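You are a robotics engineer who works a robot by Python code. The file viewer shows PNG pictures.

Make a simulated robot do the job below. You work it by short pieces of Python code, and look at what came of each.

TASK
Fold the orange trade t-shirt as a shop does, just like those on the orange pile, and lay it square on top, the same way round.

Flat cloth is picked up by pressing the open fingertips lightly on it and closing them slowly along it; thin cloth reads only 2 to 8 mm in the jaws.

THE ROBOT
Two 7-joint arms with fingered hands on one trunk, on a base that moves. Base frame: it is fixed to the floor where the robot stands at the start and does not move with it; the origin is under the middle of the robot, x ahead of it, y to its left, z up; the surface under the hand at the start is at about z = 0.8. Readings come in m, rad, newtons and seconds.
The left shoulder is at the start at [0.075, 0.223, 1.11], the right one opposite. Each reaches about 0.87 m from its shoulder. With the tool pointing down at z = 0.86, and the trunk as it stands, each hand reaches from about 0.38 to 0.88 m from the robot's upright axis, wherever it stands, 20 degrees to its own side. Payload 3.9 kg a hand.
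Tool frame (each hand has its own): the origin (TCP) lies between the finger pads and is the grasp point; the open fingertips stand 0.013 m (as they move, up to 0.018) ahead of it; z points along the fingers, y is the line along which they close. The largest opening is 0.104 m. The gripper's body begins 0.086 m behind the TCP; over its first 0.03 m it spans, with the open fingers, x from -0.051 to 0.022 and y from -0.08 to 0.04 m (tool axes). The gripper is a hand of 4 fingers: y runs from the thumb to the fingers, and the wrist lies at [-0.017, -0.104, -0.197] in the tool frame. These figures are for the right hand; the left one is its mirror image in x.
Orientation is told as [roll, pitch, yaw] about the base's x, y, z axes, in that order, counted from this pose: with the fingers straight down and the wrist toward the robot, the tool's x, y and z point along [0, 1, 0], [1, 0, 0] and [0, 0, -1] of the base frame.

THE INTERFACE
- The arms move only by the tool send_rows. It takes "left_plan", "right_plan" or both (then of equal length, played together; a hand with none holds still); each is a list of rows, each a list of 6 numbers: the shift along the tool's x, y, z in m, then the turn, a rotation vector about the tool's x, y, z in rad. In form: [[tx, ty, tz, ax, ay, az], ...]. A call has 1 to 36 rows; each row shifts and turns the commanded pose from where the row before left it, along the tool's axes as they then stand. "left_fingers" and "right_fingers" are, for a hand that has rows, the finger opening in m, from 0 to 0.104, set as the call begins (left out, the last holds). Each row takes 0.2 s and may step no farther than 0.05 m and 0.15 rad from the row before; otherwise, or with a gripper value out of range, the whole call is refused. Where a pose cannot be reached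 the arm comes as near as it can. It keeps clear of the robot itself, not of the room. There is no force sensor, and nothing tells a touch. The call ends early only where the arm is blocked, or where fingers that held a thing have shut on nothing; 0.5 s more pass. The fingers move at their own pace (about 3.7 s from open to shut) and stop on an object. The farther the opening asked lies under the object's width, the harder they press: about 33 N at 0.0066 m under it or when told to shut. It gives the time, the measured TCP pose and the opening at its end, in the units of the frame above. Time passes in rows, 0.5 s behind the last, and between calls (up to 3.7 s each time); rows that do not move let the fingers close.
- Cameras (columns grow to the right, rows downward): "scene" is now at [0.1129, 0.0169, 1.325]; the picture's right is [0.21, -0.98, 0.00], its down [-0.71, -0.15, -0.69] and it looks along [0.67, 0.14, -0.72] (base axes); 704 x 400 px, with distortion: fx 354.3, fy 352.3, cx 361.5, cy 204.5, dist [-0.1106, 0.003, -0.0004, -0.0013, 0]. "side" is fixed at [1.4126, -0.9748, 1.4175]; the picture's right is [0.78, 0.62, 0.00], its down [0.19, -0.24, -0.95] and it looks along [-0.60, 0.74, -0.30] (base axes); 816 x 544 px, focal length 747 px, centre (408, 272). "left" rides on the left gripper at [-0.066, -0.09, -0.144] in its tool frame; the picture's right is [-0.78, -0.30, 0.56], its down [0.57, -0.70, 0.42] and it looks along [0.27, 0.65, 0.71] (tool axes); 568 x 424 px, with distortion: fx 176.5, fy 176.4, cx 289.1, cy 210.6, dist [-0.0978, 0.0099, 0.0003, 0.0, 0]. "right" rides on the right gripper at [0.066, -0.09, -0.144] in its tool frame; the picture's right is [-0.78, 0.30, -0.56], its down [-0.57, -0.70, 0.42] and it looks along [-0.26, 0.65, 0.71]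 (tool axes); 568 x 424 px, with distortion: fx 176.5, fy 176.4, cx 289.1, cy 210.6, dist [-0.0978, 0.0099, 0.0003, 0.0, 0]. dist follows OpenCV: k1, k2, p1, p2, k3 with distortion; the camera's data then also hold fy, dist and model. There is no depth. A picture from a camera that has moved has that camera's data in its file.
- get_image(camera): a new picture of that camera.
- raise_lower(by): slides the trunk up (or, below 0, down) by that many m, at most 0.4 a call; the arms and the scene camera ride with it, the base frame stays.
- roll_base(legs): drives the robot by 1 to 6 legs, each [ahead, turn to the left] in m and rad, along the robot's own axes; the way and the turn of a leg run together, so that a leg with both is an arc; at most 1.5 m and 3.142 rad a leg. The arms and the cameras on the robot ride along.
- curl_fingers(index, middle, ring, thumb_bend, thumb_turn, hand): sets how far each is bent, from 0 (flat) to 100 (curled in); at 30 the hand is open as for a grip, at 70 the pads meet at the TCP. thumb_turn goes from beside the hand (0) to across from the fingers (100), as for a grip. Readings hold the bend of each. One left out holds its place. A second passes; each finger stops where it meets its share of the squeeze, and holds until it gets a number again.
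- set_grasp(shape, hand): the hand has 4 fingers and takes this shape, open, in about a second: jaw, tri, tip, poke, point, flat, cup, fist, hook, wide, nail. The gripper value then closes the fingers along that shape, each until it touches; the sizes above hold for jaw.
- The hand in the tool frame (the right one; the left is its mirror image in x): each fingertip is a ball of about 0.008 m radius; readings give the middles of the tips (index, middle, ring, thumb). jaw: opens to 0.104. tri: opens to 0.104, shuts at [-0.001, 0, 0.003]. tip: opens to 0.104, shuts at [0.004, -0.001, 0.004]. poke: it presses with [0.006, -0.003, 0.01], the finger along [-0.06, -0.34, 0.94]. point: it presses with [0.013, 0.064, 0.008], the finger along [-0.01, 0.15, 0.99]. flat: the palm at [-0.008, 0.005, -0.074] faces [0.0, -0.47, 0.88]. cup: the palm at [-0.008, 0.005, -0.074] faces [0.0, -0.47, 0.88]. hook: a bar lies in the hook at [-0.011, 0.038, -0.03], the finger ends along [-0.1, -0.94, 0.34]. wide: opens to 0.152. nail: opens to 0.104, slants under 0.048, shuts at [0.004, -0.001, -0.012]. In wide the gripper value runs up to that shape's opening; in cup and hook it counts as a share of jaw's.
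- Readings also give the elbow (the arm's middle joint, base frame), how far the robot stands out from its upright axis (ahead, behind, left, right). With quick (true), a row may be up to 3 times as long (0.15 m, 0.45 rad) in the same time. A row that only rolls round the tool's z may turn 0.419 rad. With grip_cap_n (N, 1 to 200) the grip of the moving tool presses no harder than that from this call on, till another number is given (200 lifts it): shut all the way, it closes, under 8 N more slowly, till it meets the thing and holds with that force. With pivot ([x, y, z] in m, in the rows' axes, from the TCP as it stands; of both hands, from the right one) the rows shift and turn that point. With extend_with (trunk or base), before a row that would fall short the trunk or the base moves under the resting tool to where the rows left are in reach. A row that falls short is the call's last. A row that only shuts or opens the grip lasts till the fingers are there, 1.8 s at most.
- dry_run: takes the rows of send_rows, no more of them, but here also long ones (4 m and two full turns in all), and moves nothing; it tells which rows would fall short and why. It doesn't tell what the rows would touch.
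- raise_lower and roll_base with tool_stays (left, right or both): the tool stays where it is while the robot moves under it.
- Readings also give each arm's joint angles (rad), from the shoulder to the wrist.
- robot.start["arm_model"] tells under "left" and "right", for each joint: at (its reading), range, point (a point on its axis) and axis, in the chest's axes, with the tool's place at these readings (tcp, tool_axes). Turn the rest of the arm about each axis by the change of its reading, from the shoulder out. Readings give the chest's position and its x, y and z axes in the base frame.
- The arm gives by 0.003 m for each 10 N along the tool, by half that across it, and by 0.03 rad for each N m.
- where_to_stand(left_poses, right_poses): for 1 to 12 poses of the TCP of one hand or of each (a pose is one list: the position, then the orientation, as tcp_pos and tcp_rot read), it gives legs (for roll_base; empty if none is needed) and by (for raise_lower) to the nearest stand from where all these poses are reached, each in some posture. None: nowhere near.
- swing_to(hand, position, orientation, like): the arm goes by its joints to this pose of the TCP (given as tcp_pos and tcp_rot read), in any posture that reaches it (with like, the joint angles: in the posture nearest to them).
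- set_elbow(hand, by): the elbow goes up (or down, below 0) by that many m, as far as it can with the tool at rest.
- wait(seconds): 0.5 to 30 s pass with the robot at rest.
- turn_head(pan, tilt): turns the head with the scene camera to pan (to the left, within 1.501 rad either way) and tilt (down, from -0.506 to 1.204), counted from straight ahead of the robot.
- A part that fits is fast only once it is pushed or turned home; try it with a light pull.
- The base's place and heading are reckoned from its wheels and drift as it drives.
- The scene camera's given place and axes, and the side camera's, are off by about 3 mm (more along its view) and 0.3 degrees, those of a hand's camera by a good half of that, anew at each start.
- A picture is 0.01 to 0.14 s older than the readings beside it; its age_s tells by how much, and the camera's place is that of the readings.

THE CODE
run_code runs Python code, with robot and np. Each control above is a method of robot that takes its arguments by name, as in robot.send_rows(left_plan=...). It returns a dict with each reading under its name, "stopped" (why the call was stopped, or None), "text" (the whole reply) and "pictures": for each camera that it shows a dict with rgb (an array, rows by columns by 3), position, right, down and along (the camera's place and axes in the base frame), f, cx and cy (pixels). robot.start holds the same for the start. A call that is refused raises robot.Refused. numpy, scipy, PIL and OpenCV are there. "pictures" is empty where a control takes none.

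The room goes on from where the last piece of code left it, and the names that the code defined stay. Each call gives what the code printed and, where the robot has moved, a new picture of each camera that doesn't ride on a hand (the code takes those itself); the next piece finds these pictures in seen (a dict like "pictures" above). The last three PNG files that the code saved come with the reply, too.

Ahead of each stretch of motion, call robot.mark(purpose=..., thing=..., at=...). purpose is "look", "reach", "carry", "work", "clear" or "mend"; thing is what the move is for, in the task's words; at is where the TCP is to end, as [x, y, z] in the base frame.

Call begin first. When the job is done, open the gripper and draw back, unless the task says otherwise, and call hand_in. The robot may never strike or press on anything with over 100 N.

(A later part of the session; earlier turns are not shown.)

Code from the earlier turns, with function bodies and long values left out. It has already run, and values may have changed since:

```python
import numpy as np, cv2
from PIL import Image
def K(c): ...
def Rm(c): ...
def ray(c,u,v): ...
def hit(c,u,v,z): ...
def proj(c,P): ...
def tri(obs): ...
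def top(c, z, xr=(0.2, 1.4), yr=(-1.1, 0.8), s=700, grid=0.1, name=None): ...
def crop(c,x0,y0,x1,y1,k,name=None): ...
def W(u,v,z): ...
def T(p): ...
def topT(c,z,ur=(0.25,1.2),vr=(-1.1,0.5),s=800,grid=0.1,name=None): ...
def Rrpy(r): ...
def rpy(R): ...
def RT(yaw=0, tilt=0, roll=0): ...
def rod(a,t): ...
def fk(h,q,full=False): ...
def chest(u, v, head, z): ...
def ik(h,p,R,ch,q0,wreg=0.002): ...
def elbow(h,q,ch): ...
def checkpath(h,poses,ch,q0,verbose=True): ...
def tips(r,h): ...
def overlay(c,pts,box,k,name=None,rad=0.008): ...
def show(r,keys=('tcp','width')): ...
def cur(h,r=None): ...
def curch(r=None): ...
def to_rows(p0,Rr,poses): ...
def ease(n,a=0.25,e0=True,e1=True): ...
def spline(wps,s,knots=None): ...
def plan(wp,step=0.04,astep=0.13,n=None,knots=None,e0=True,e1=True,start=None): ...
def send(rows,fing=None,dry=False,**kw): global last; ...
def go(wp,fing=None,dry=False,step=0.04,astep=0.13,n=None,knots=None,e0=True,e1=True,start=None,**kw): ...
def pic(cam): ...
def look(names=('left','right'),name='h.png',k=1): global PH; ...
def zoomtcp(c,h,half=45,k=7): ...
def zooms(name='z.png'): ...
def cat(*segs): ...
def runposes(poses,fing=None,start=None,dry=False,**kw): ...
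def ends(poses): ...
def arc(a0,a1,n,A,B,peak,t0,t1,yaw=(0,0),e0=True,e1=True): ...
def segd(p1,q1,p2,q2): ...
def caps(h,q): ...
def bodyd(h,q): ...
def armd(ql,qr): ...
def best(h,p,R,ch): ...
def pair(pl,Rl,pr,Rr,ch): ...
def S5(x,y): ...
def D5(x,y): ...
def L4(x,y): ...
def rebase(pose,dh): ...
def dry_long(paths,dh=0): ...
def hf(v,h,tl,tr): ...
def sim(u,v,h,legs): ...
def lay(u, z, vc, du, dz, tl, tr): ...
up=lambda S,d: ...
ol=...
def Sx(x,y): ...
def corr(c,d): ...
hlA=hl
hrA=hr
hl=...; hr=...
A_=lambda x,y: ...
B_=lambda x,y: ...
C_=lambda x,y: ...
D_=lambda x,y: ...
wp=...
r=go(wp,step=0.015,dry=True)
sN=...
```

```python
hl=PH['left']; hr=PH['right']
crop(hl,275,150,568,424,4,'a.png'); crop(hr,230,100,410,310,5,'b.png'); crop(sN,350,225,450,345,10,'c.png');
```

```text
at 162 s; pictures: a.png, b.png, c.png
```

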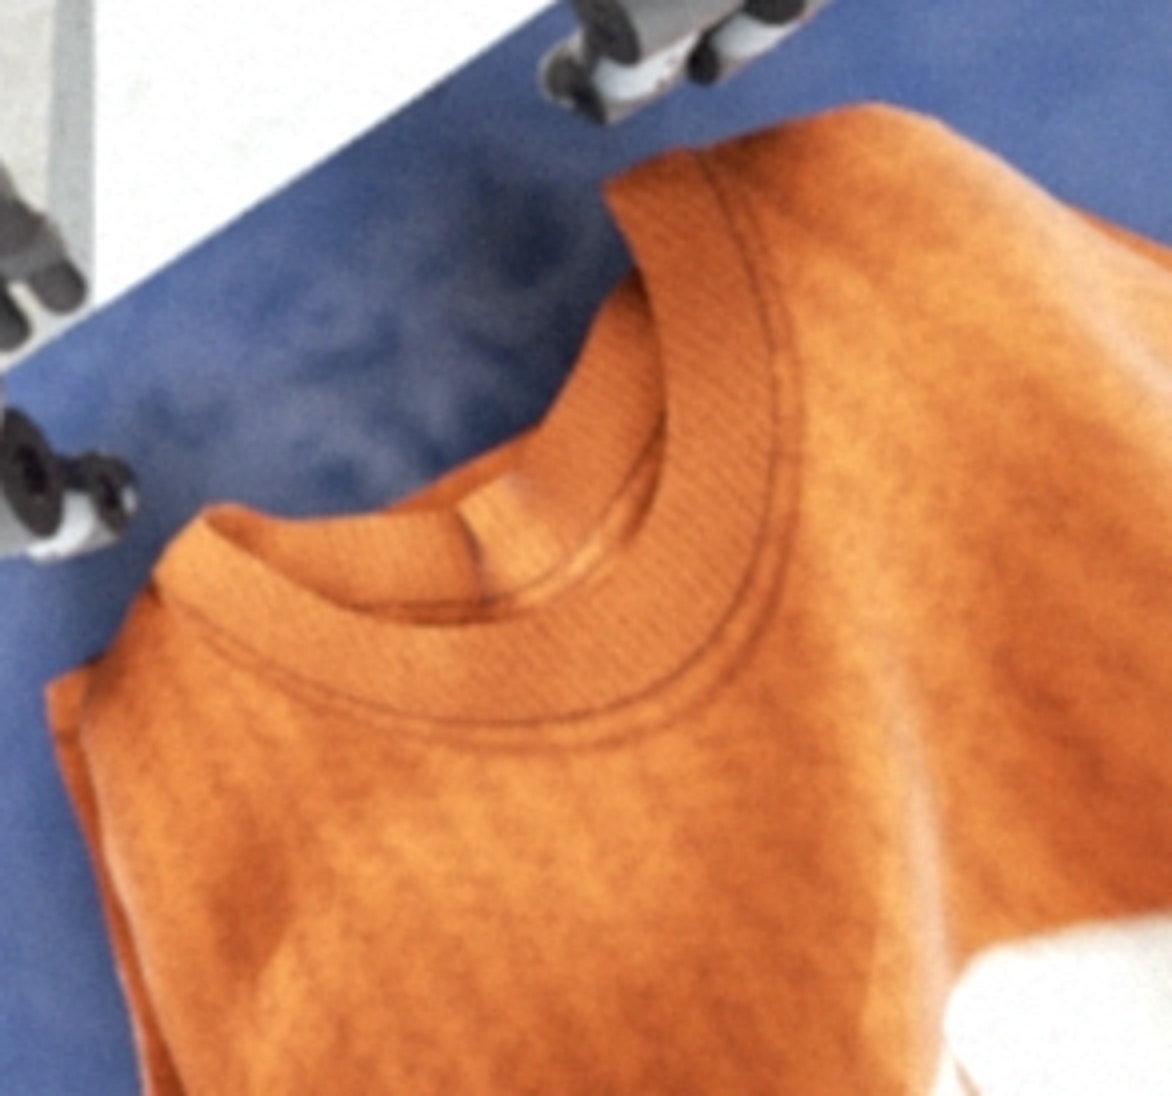

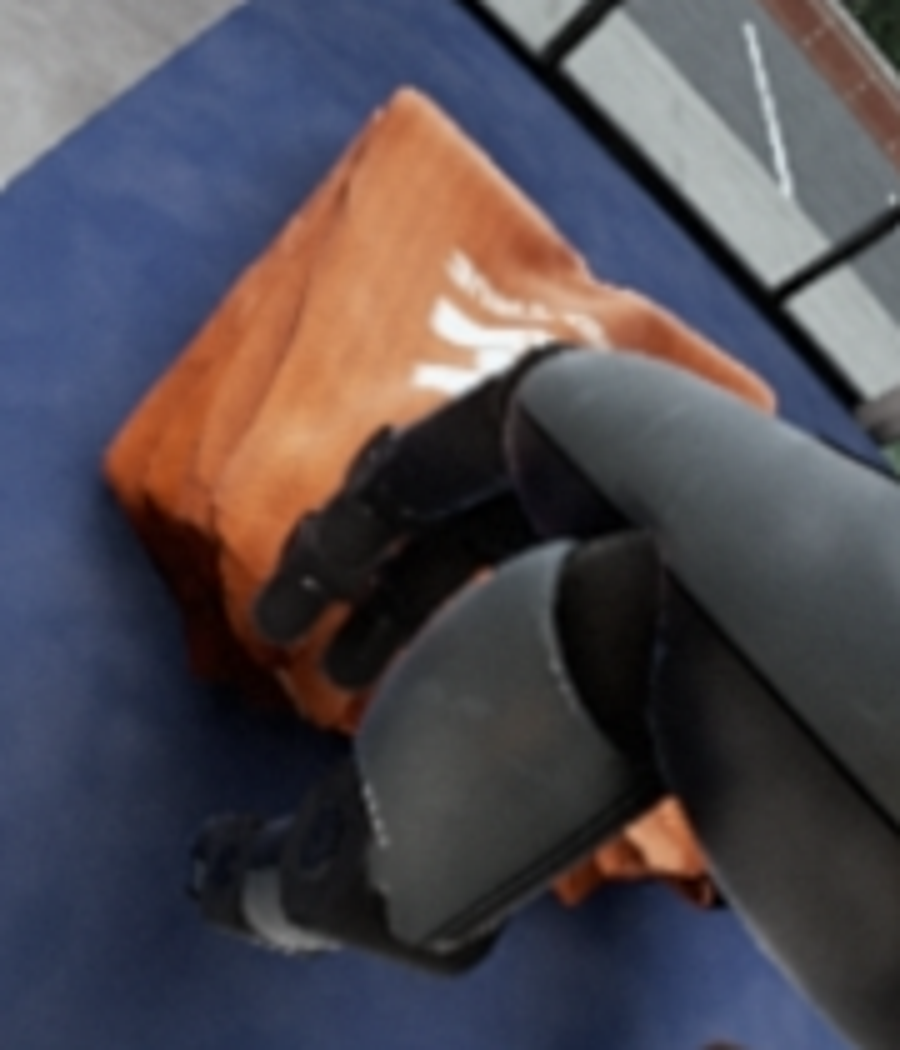

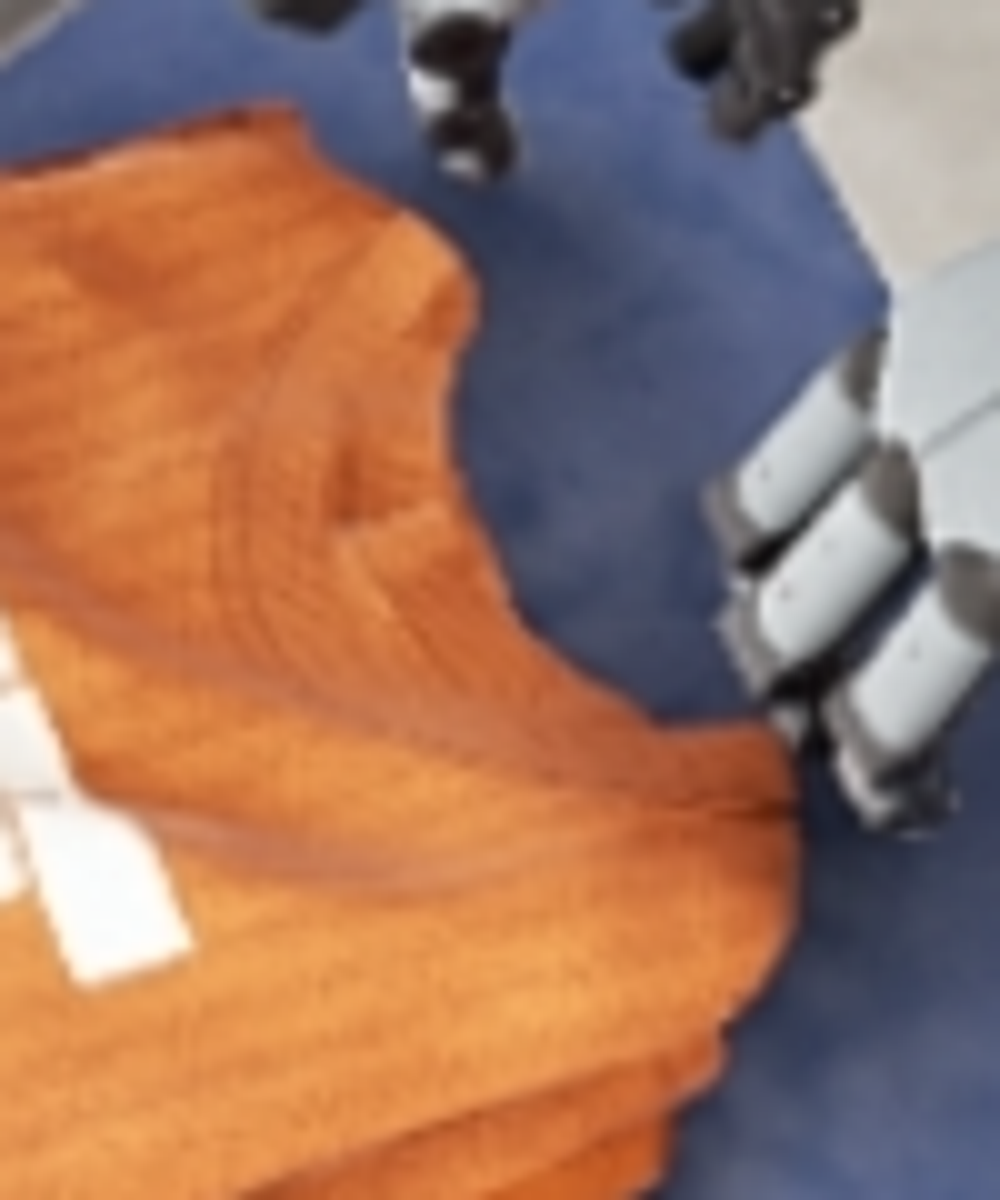

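```python
robot.mark(purpose='mend',thing='folded orange t-shirt: draw the front panel back square',at=W(0.735,-0.885,0.862).tolist())
wp={'left':[(W(0.98,-0.712,0.922),RT(1.8,0)),(W(0.82,-0.722,0.915),RT(1.8,0)),(W(0.765,-0.725,0.897),RT(1.8,0))],
    'right':[(W(1.0,-0.884,0.917),RT(181.8,0)),(W(0.84,-0.882,0.91),RT(181.8,0)),(W(0.785,-0.882,0.892),RT(181.8,0))]}
r=go(wp,step=0.04,dry=True)
if 'every row' in r['text']:
    go(wp,step=0.04)
    sN=pic('scene'); look()
    Image.fromarray(np.hstack([ol(sN,0.858),ol(PH['left'],0.866),ol(PH['right'],0.86)])).save('a.png'); crop(sN,210,200,470,400,5,'c.png')
```

```text
rows 10
DRY every row is in reach
left fingertips at the last pose, as now bent (base frame): [[0.995, -0.421, 0.894], [0.987, -0.403, 0.893], [0.979, -0.383, 0.897], [0.939, -0.435, 0.895]]
right fingertips at the last pose, as now bent (base frame): [[1.015, -0.582, 0.89], [1.007, -0.564, 0.889], [0.999, -0.545, 0.892], [1.064, -0.554, 0.889]]
rows 10
t=164.0 stopped=None
 left uvz [ 0.7649 -0.7253  0.8979] rpy [-0.5  0.   1.7] w 0.0407 q [ 0.37  0.74 -0.48  1.74  1.26 -1.2  -0.74] elb [ 0.45 -0.99  1.1 ]
 right uvz [ 0.7845 -0.8824  0.8924] rpy [   0.3   -0.2 -178.2] w 0.0414 q [ 1.07  0.57 -1.46  1.83  1.43 -0.77 -0.52] elb [ 1.17 -1.05  1.19]
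 base uv [ 0.783 -1.292] head 74.3 chest z 1.294
at 164 s; pictures: scene, side, h.png, a.png, c.png
```

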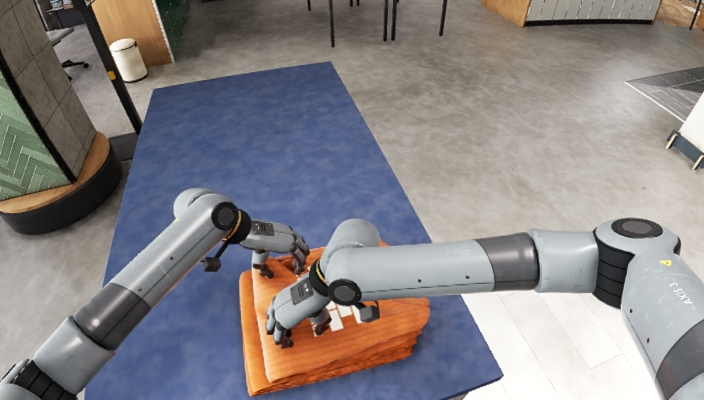

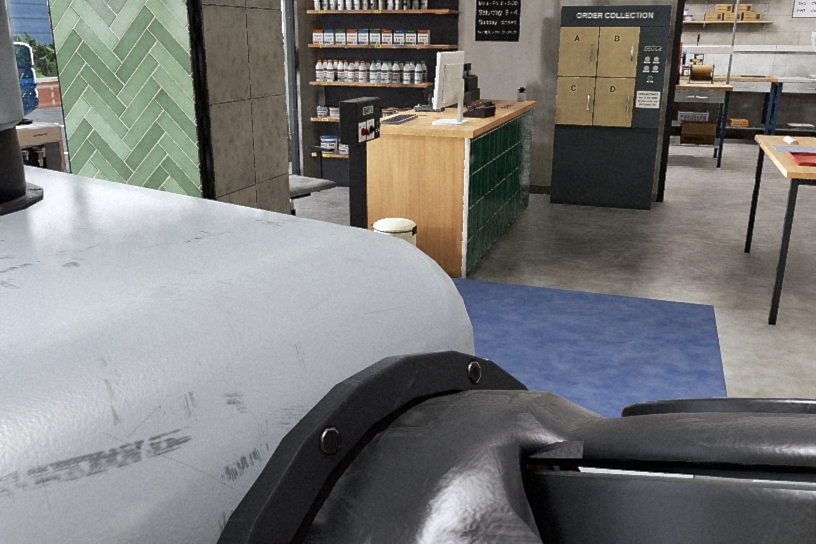

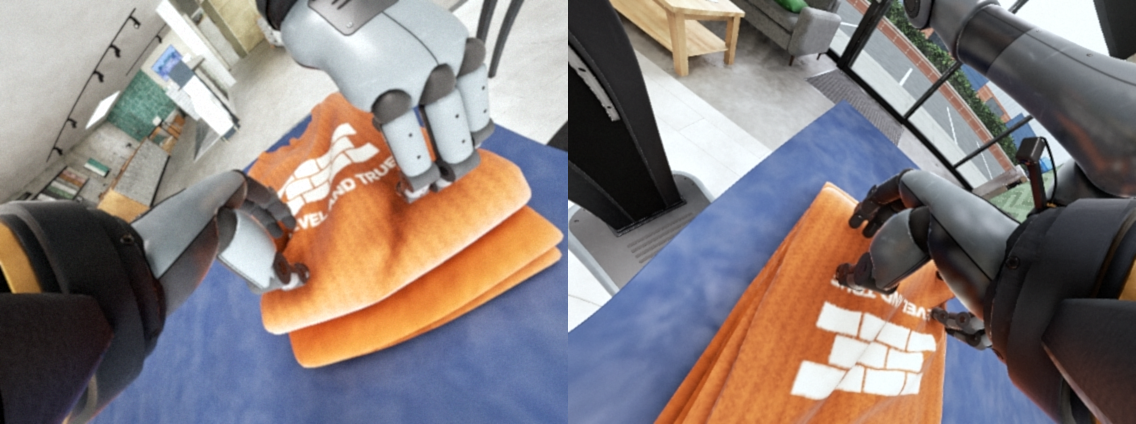

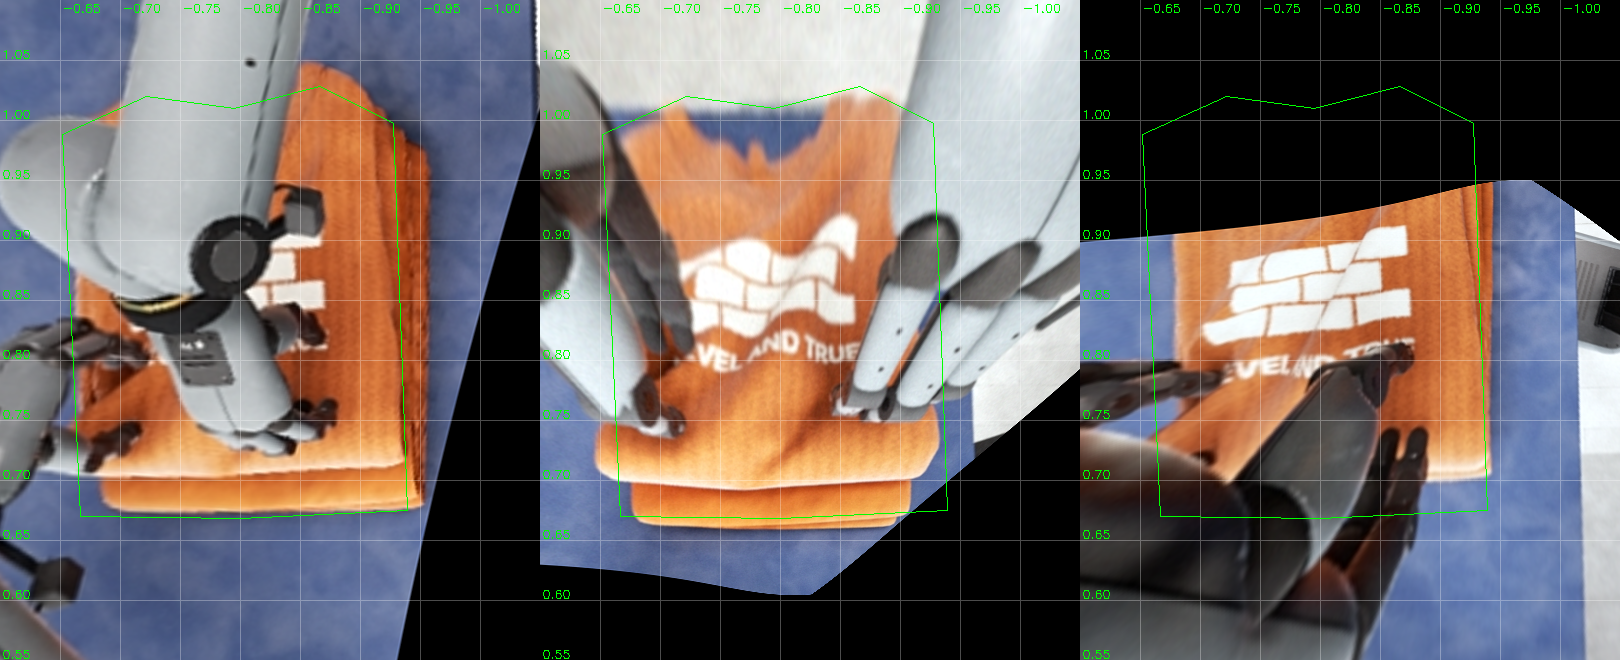

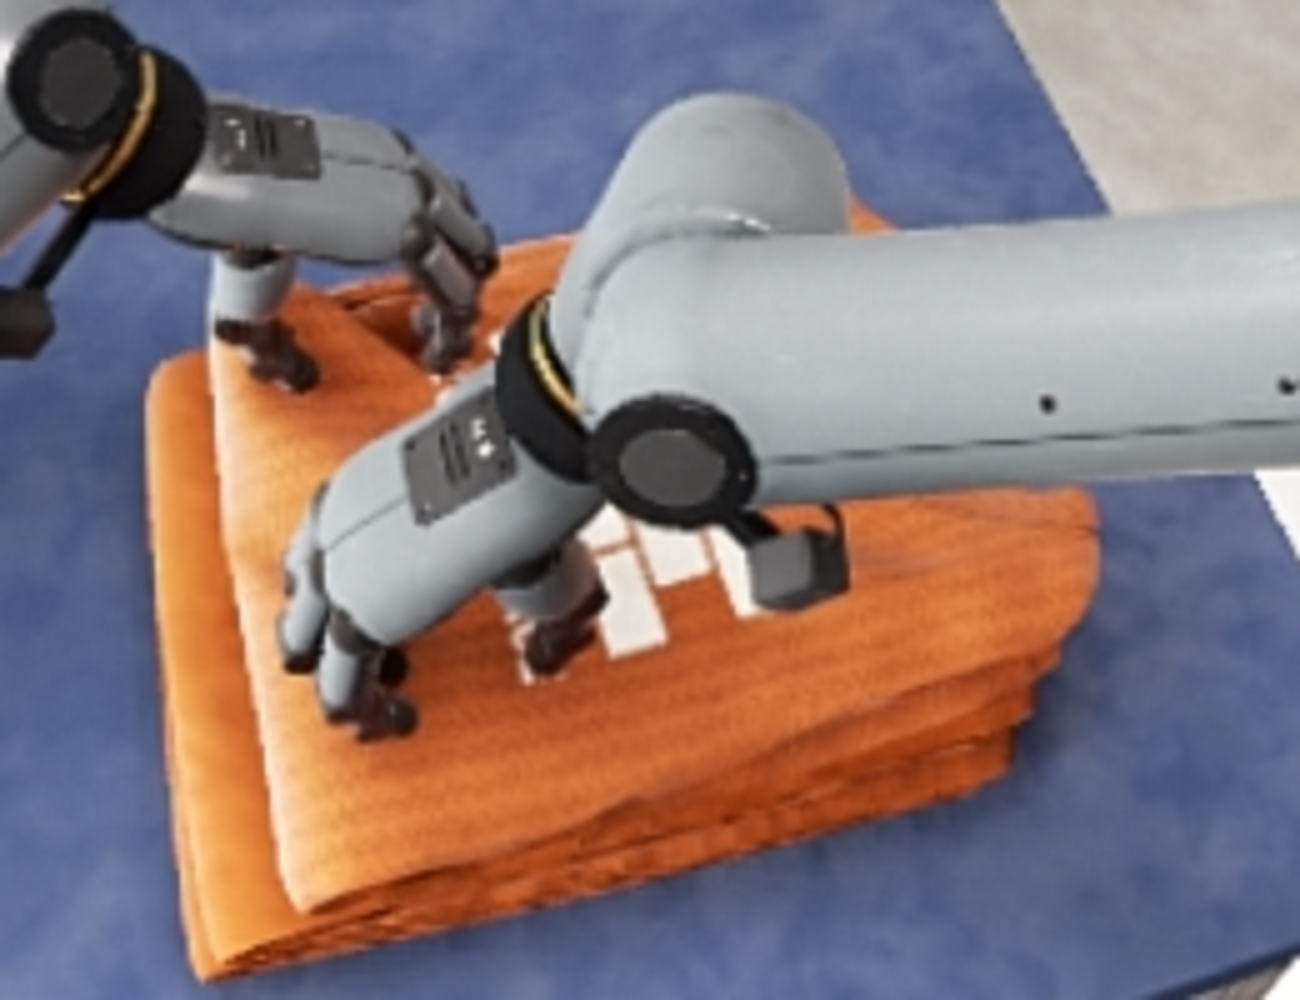

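```python
wp={'left':[(W(0.763,-0.725,0.874),RT(1.8,0)),(W(0.748,-0.723,0.868),RT(1.8,0)),(W(0.728,-0.721,0.867),RT(1.8,0))],
    'right':[(W(0.782,-0.882,0.868),RT(181.8,0)),(W(0.763,-0.885,0.862),RT(181.8,0)),(W(0.738,-0.889,0.861),RT(181.8,0))]}
go(wp,step=0.008)
sN=pic('scene'); look()
Image.fromarray(np.hstack([ol(sN,0.858),ol(PH['left'],0.866),ol(PH['right'],0.86)])).save('a.png'); crop(sN,210,200,470,400,5,'c.png');
```

```text
rows 13
t=167.2 stopped=None
 left uvz [ 0.7277 -0.7212  0.8674] rpy [0.1 0.3 2.1] w 0.0418 q [ 0.31  0.77 -0.46  1.68  1.3  -1.16 -0.86] elb [ 0.44 -1.01  1.1 ]
 right uvz [ 0.7384 -0.8884  0.8613] rpy [  -0.2    0.  -178.2] w 0.0407 q [ 1.04  0.41 -1.51  1.72  1.31 -0.74 -0.45] elb [ 1.13 -1.04  1.16]
 base uv [ 0.783 -1.292] head 74.3 chest z 1.294
at 167 s; pictures: scene, side, h.png, a.png, c.png
```

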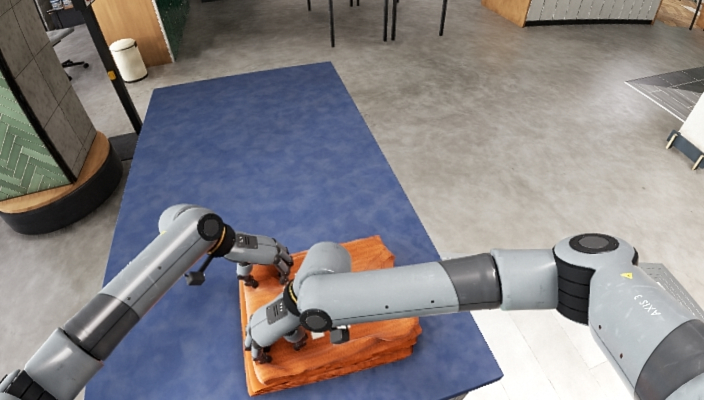

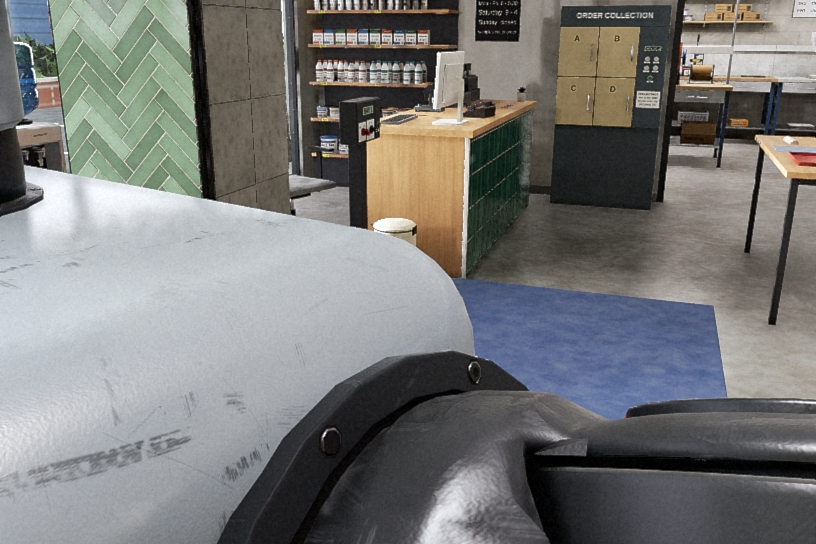

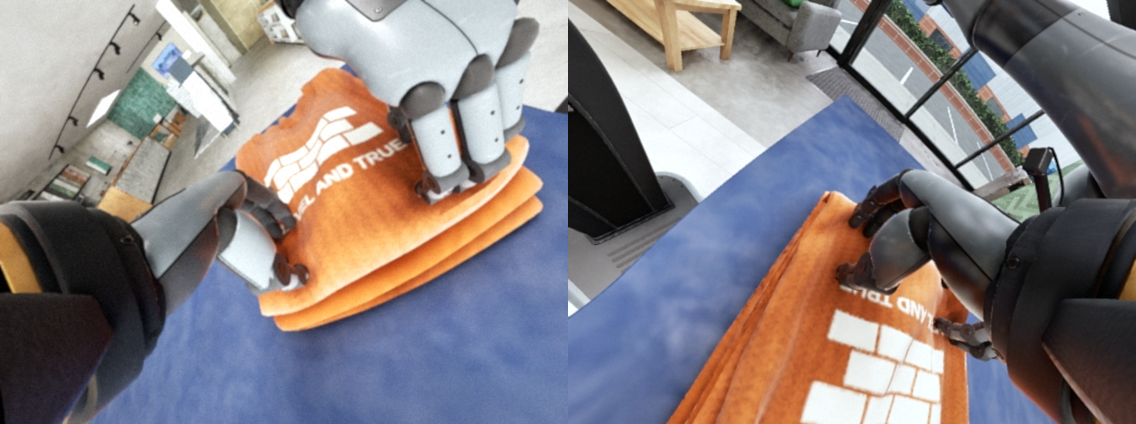

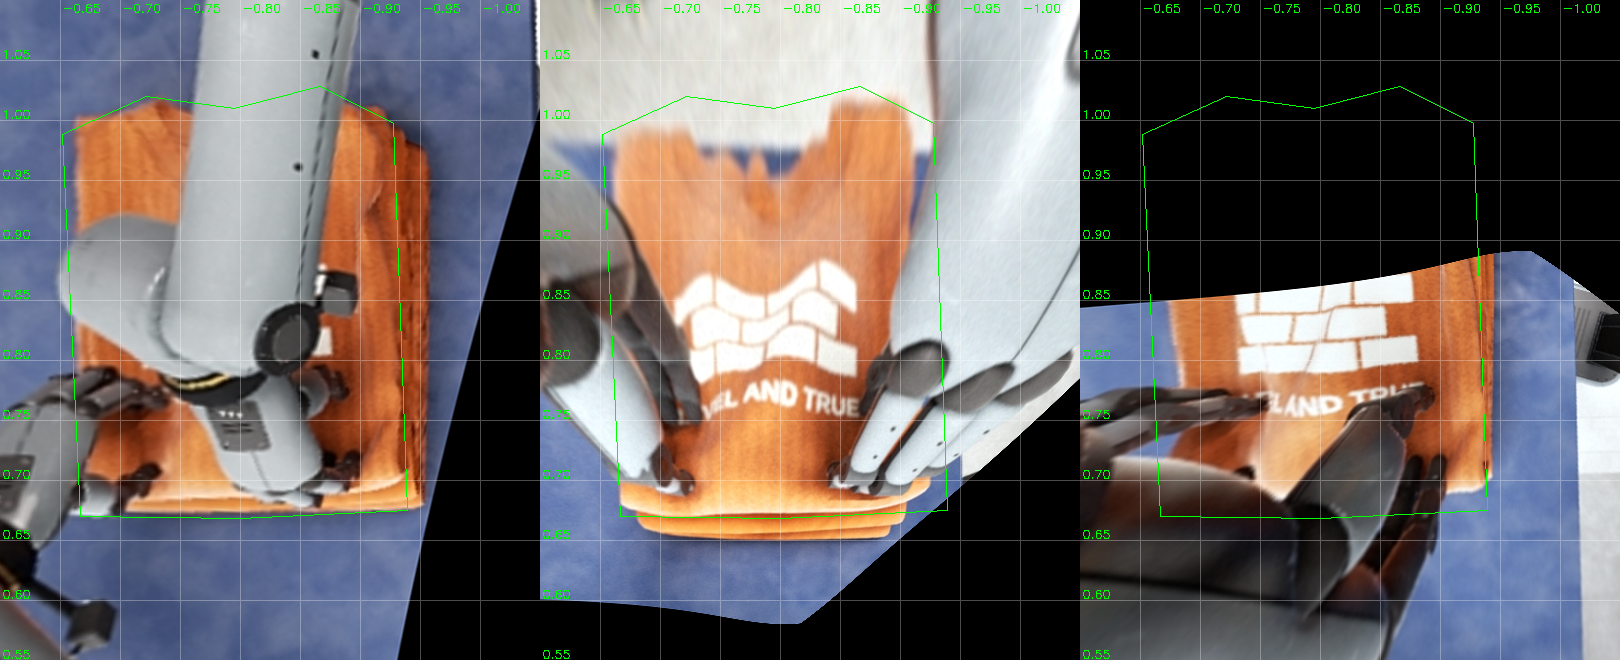

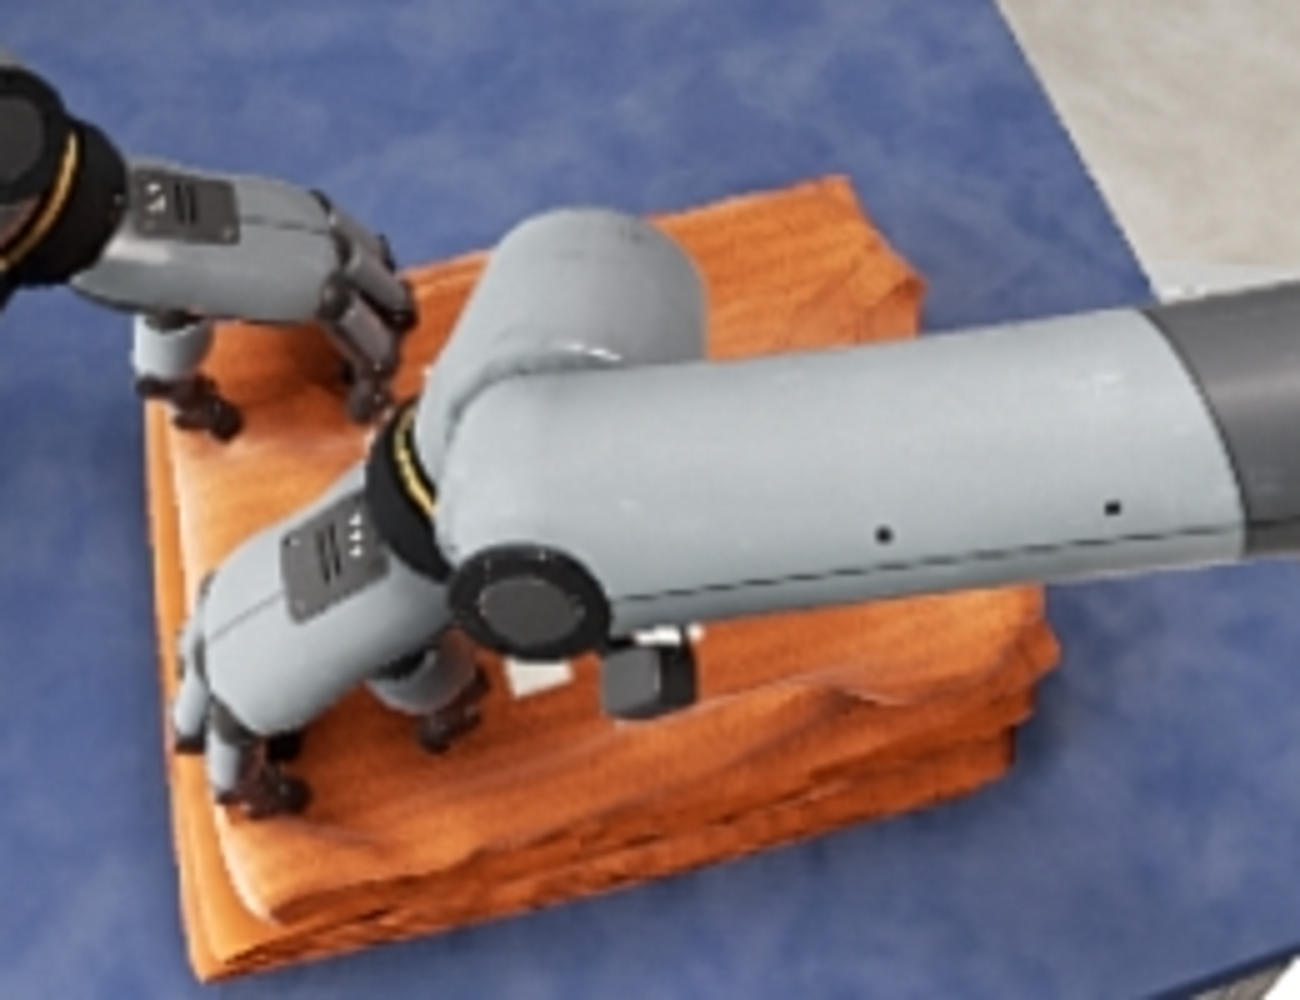

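```python
robot.mark(purpose='work',thing='folded orange t-shirt: press the fold and smooth the front',at=W(0.88,-0.88,0.865).tolist())
s0={h:cur(h) for h in ('left','right')}
p0,_=plan({'left':[(W(0.724,-0.717,0.857),RT(1.8,0))],'right':[(W(0.732,-0.891,0.851),RT(181.8,0))]},n=4,start=s0)
runposes(p0,start=s0)
p1,_=plan({'left':[(W(0.725,-0.717,0.885),RT(1.8,0)),(W(0.78,-0.72,0.912),RT(1.8,0)),(W(0.87,-0.718,0.90),RT(1.8,0))],'right':[(W(0.733,-0.891,0.88),RT(181.8,0)),(W(0.79,-0.885,0.906),RT(181.8,0)),(W(0.885,-0.882,0.895),RT(181.8,0))]},step=0.03,start=ends(p0))
runposes(p1,start=ends(p0))
sN=pic('scene'); look()
Image.fromarray(np.hstack([ol(sN,0.858),ol(PH['left'],0.866),ol(PH['right'],0.86)])).save('a.png'); crop(sN,210,200,470,400,5,'c.png');
```

```text
rows 4 max 0.004 0.002
t=168.6 stopped=None
 left uvz [ 0.7264 -0.719   0.8624] rpy [ 0.5 -0.1  1.7] w 0.0400 q [ 0.32  0.76 -0.46  1.65  1.31 -1.15 -0.89] elb [ 0.44 -1.01  1.09]
 right uvz [ 0.7327 -0.8903  0.8555] rpy [  -0.6   -0.2 -178.4] w 0.0396 q [ 1.03  0.39 -1.52  1.7   1.29 -0.72 -0.44] elb [ 1.13 -1.04  1.16]
 base uv [ 0.783 -1.292] head 74.2 chest z 1.295
rows 10 max 0.027 0.0
t=171.2 stopped=None
 left uvz [ 0.8696 -0.7185  0.9003] rpy [ 0.3 -0.1  1.8] w 0.0389 q [ 0.55  0.55 -0.64  1.6   1.12 -1.15 -0.61] elb [ 0.52 -0.96  1.09]
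 right uvz [ 0.8843 -0.882   0.8948] rpy [-1.000e-01  0.000e+00 -1.782e+02] w 0.0377 q [ 1.02  0.83 -1.4   1.93  1.59 -0.8  -0.76] elb [ 1.23 -1.09  1.21]
 base uv [ 0.783 -1.292] head 74.3 chest z 1.294
at 171 s; pictures: scene, side, h.png, a.png, c.png
```

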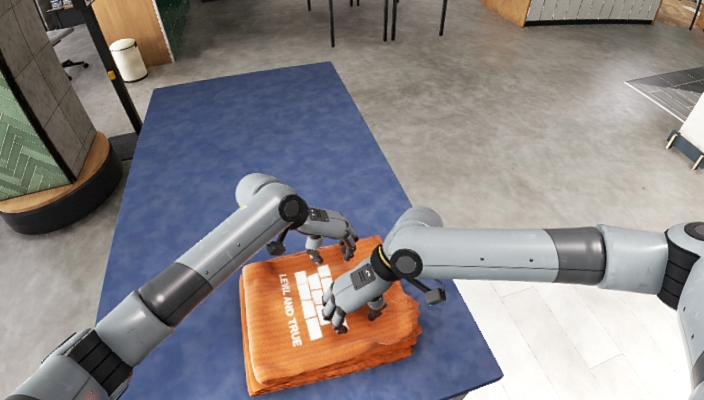

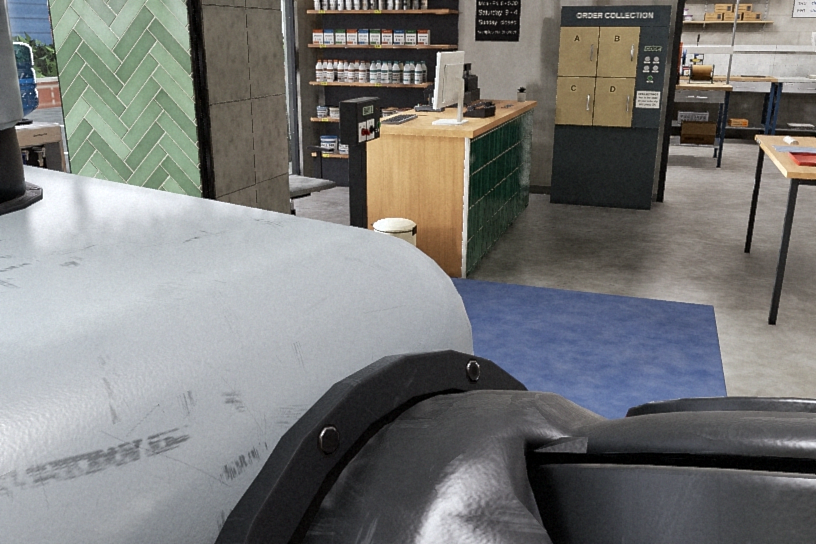

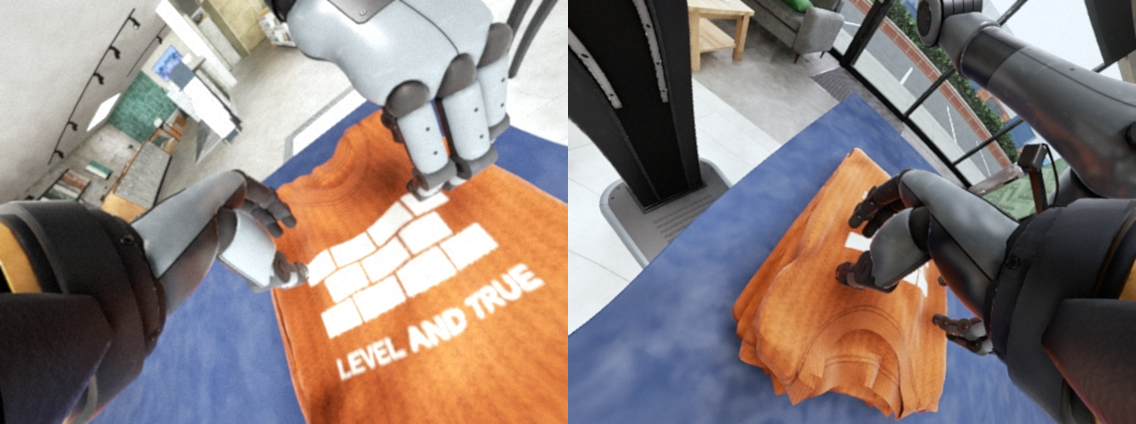

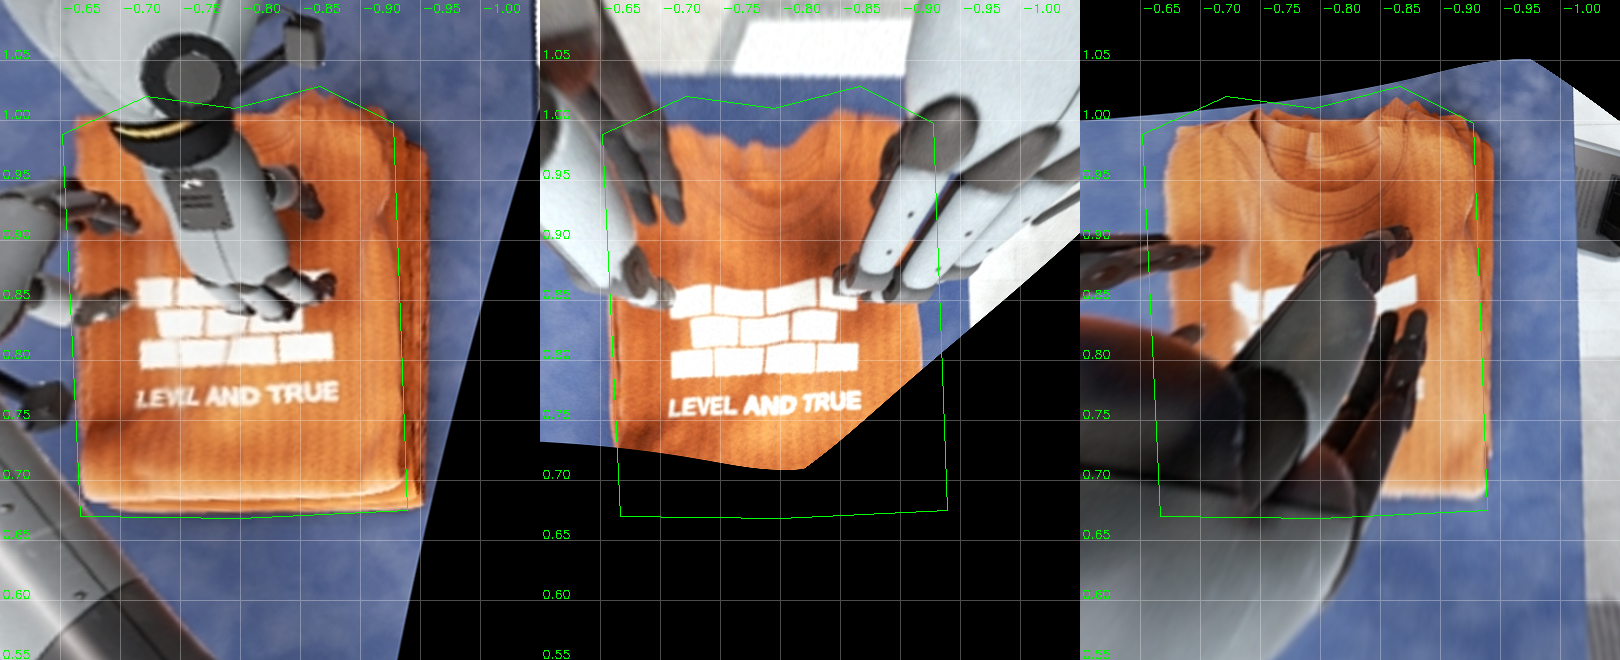

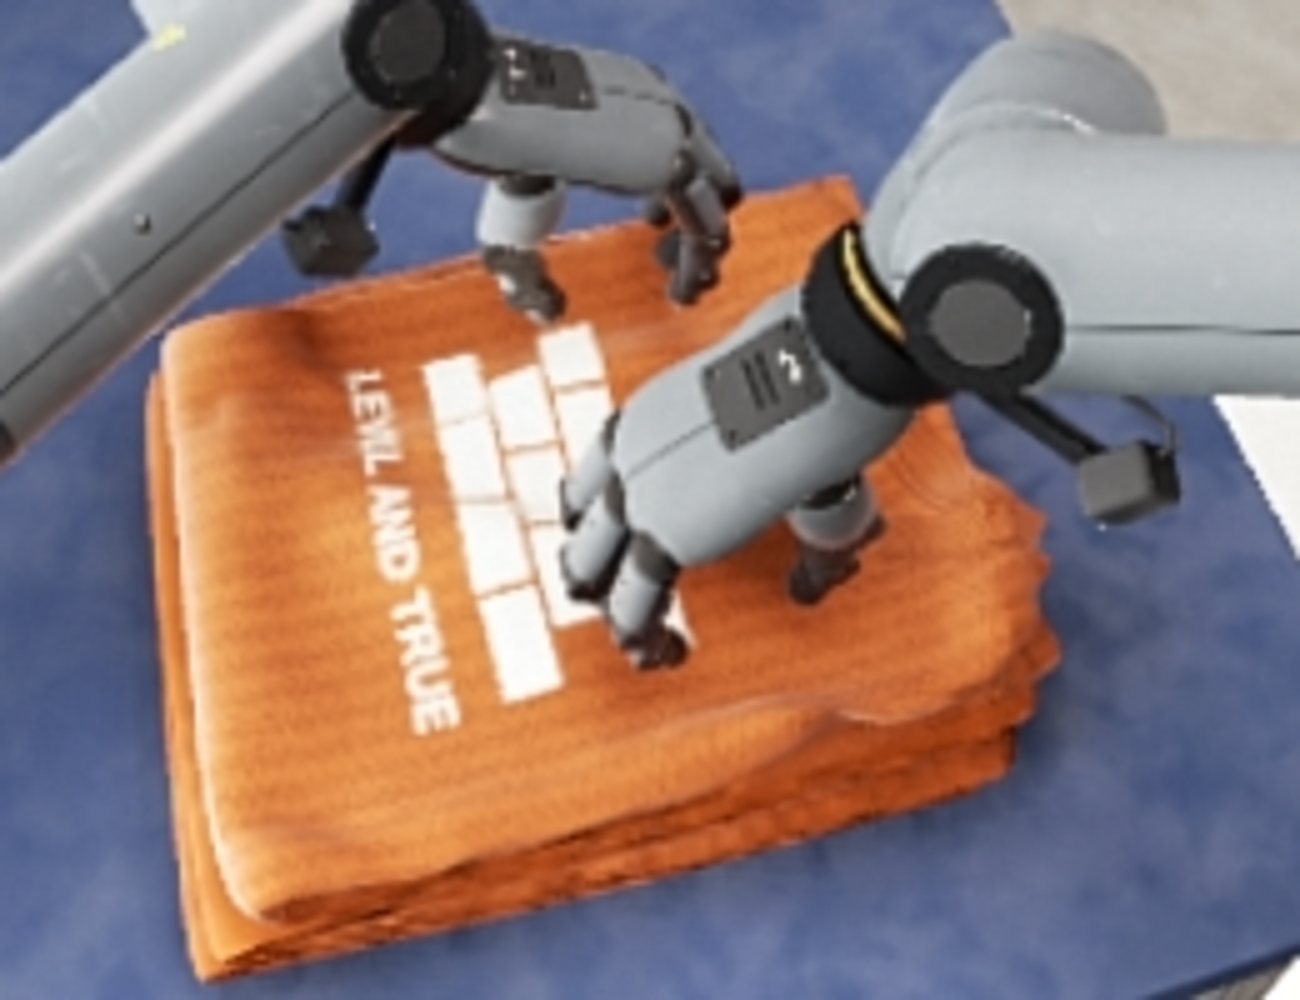

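```python
s0={h:cur(h) for h in ('left','right')}
p0,_=plan({'left':[(W(0.905,-0.722,0.885),RT(1.8,0)),(W(0.912,-0.722,0.868),RT(1.8,0))],'right':[(W(0.92,-0.878,0.882),RT(181.8,0)),(W(0.927,-0.878,0.862),RT(181.8,0))]},n=5,start=s0)
p1,_=plan({'left':[(W(0.912,-0.711,0.864),RT(1.8,0))],'right':[(W(0.927,-0.890,0.858),RT(181.8,0))]},n=4,start=ends(p0))
runposes(cat(p0,p1),start=s0)
sN=pic('scene'); look()
Image.fromarray(np.hstack([ol(sN,0.858),ol(PH['left'],0.866),ol(PH['right'],0.86)])).save('a.png'); crop(sN,210,200,470,400,5,'c.png');
```

```text
rows 9 max 0.016 0.002
t=173.6 stopped=None
 left uvz [ 0.9119 -0.7112  0.8646] rpy [-0.3  0.1  1.8] w 0.0422 q [ 0.63  0.42 -0.7   1.38  1.09 -1.08 -0.65] elb [ 0.57 -0.95  1.09]
 right uvz [ 0.9273 -0.89    0.8586] rpy [-2.000e-01 -1.000e-01 -1.782e+02] w 0.0418 q [ 0.94  0.88 -1.4   1.88  1.64 -0.79 -0.92] elb [ 1.24 -1.11  1.2 ]
 base uv [ 0.783 -1.292] head 74.3 chest z 1.294
at 175 s; pictures: scene, side, h.png, a.png, c.png
```

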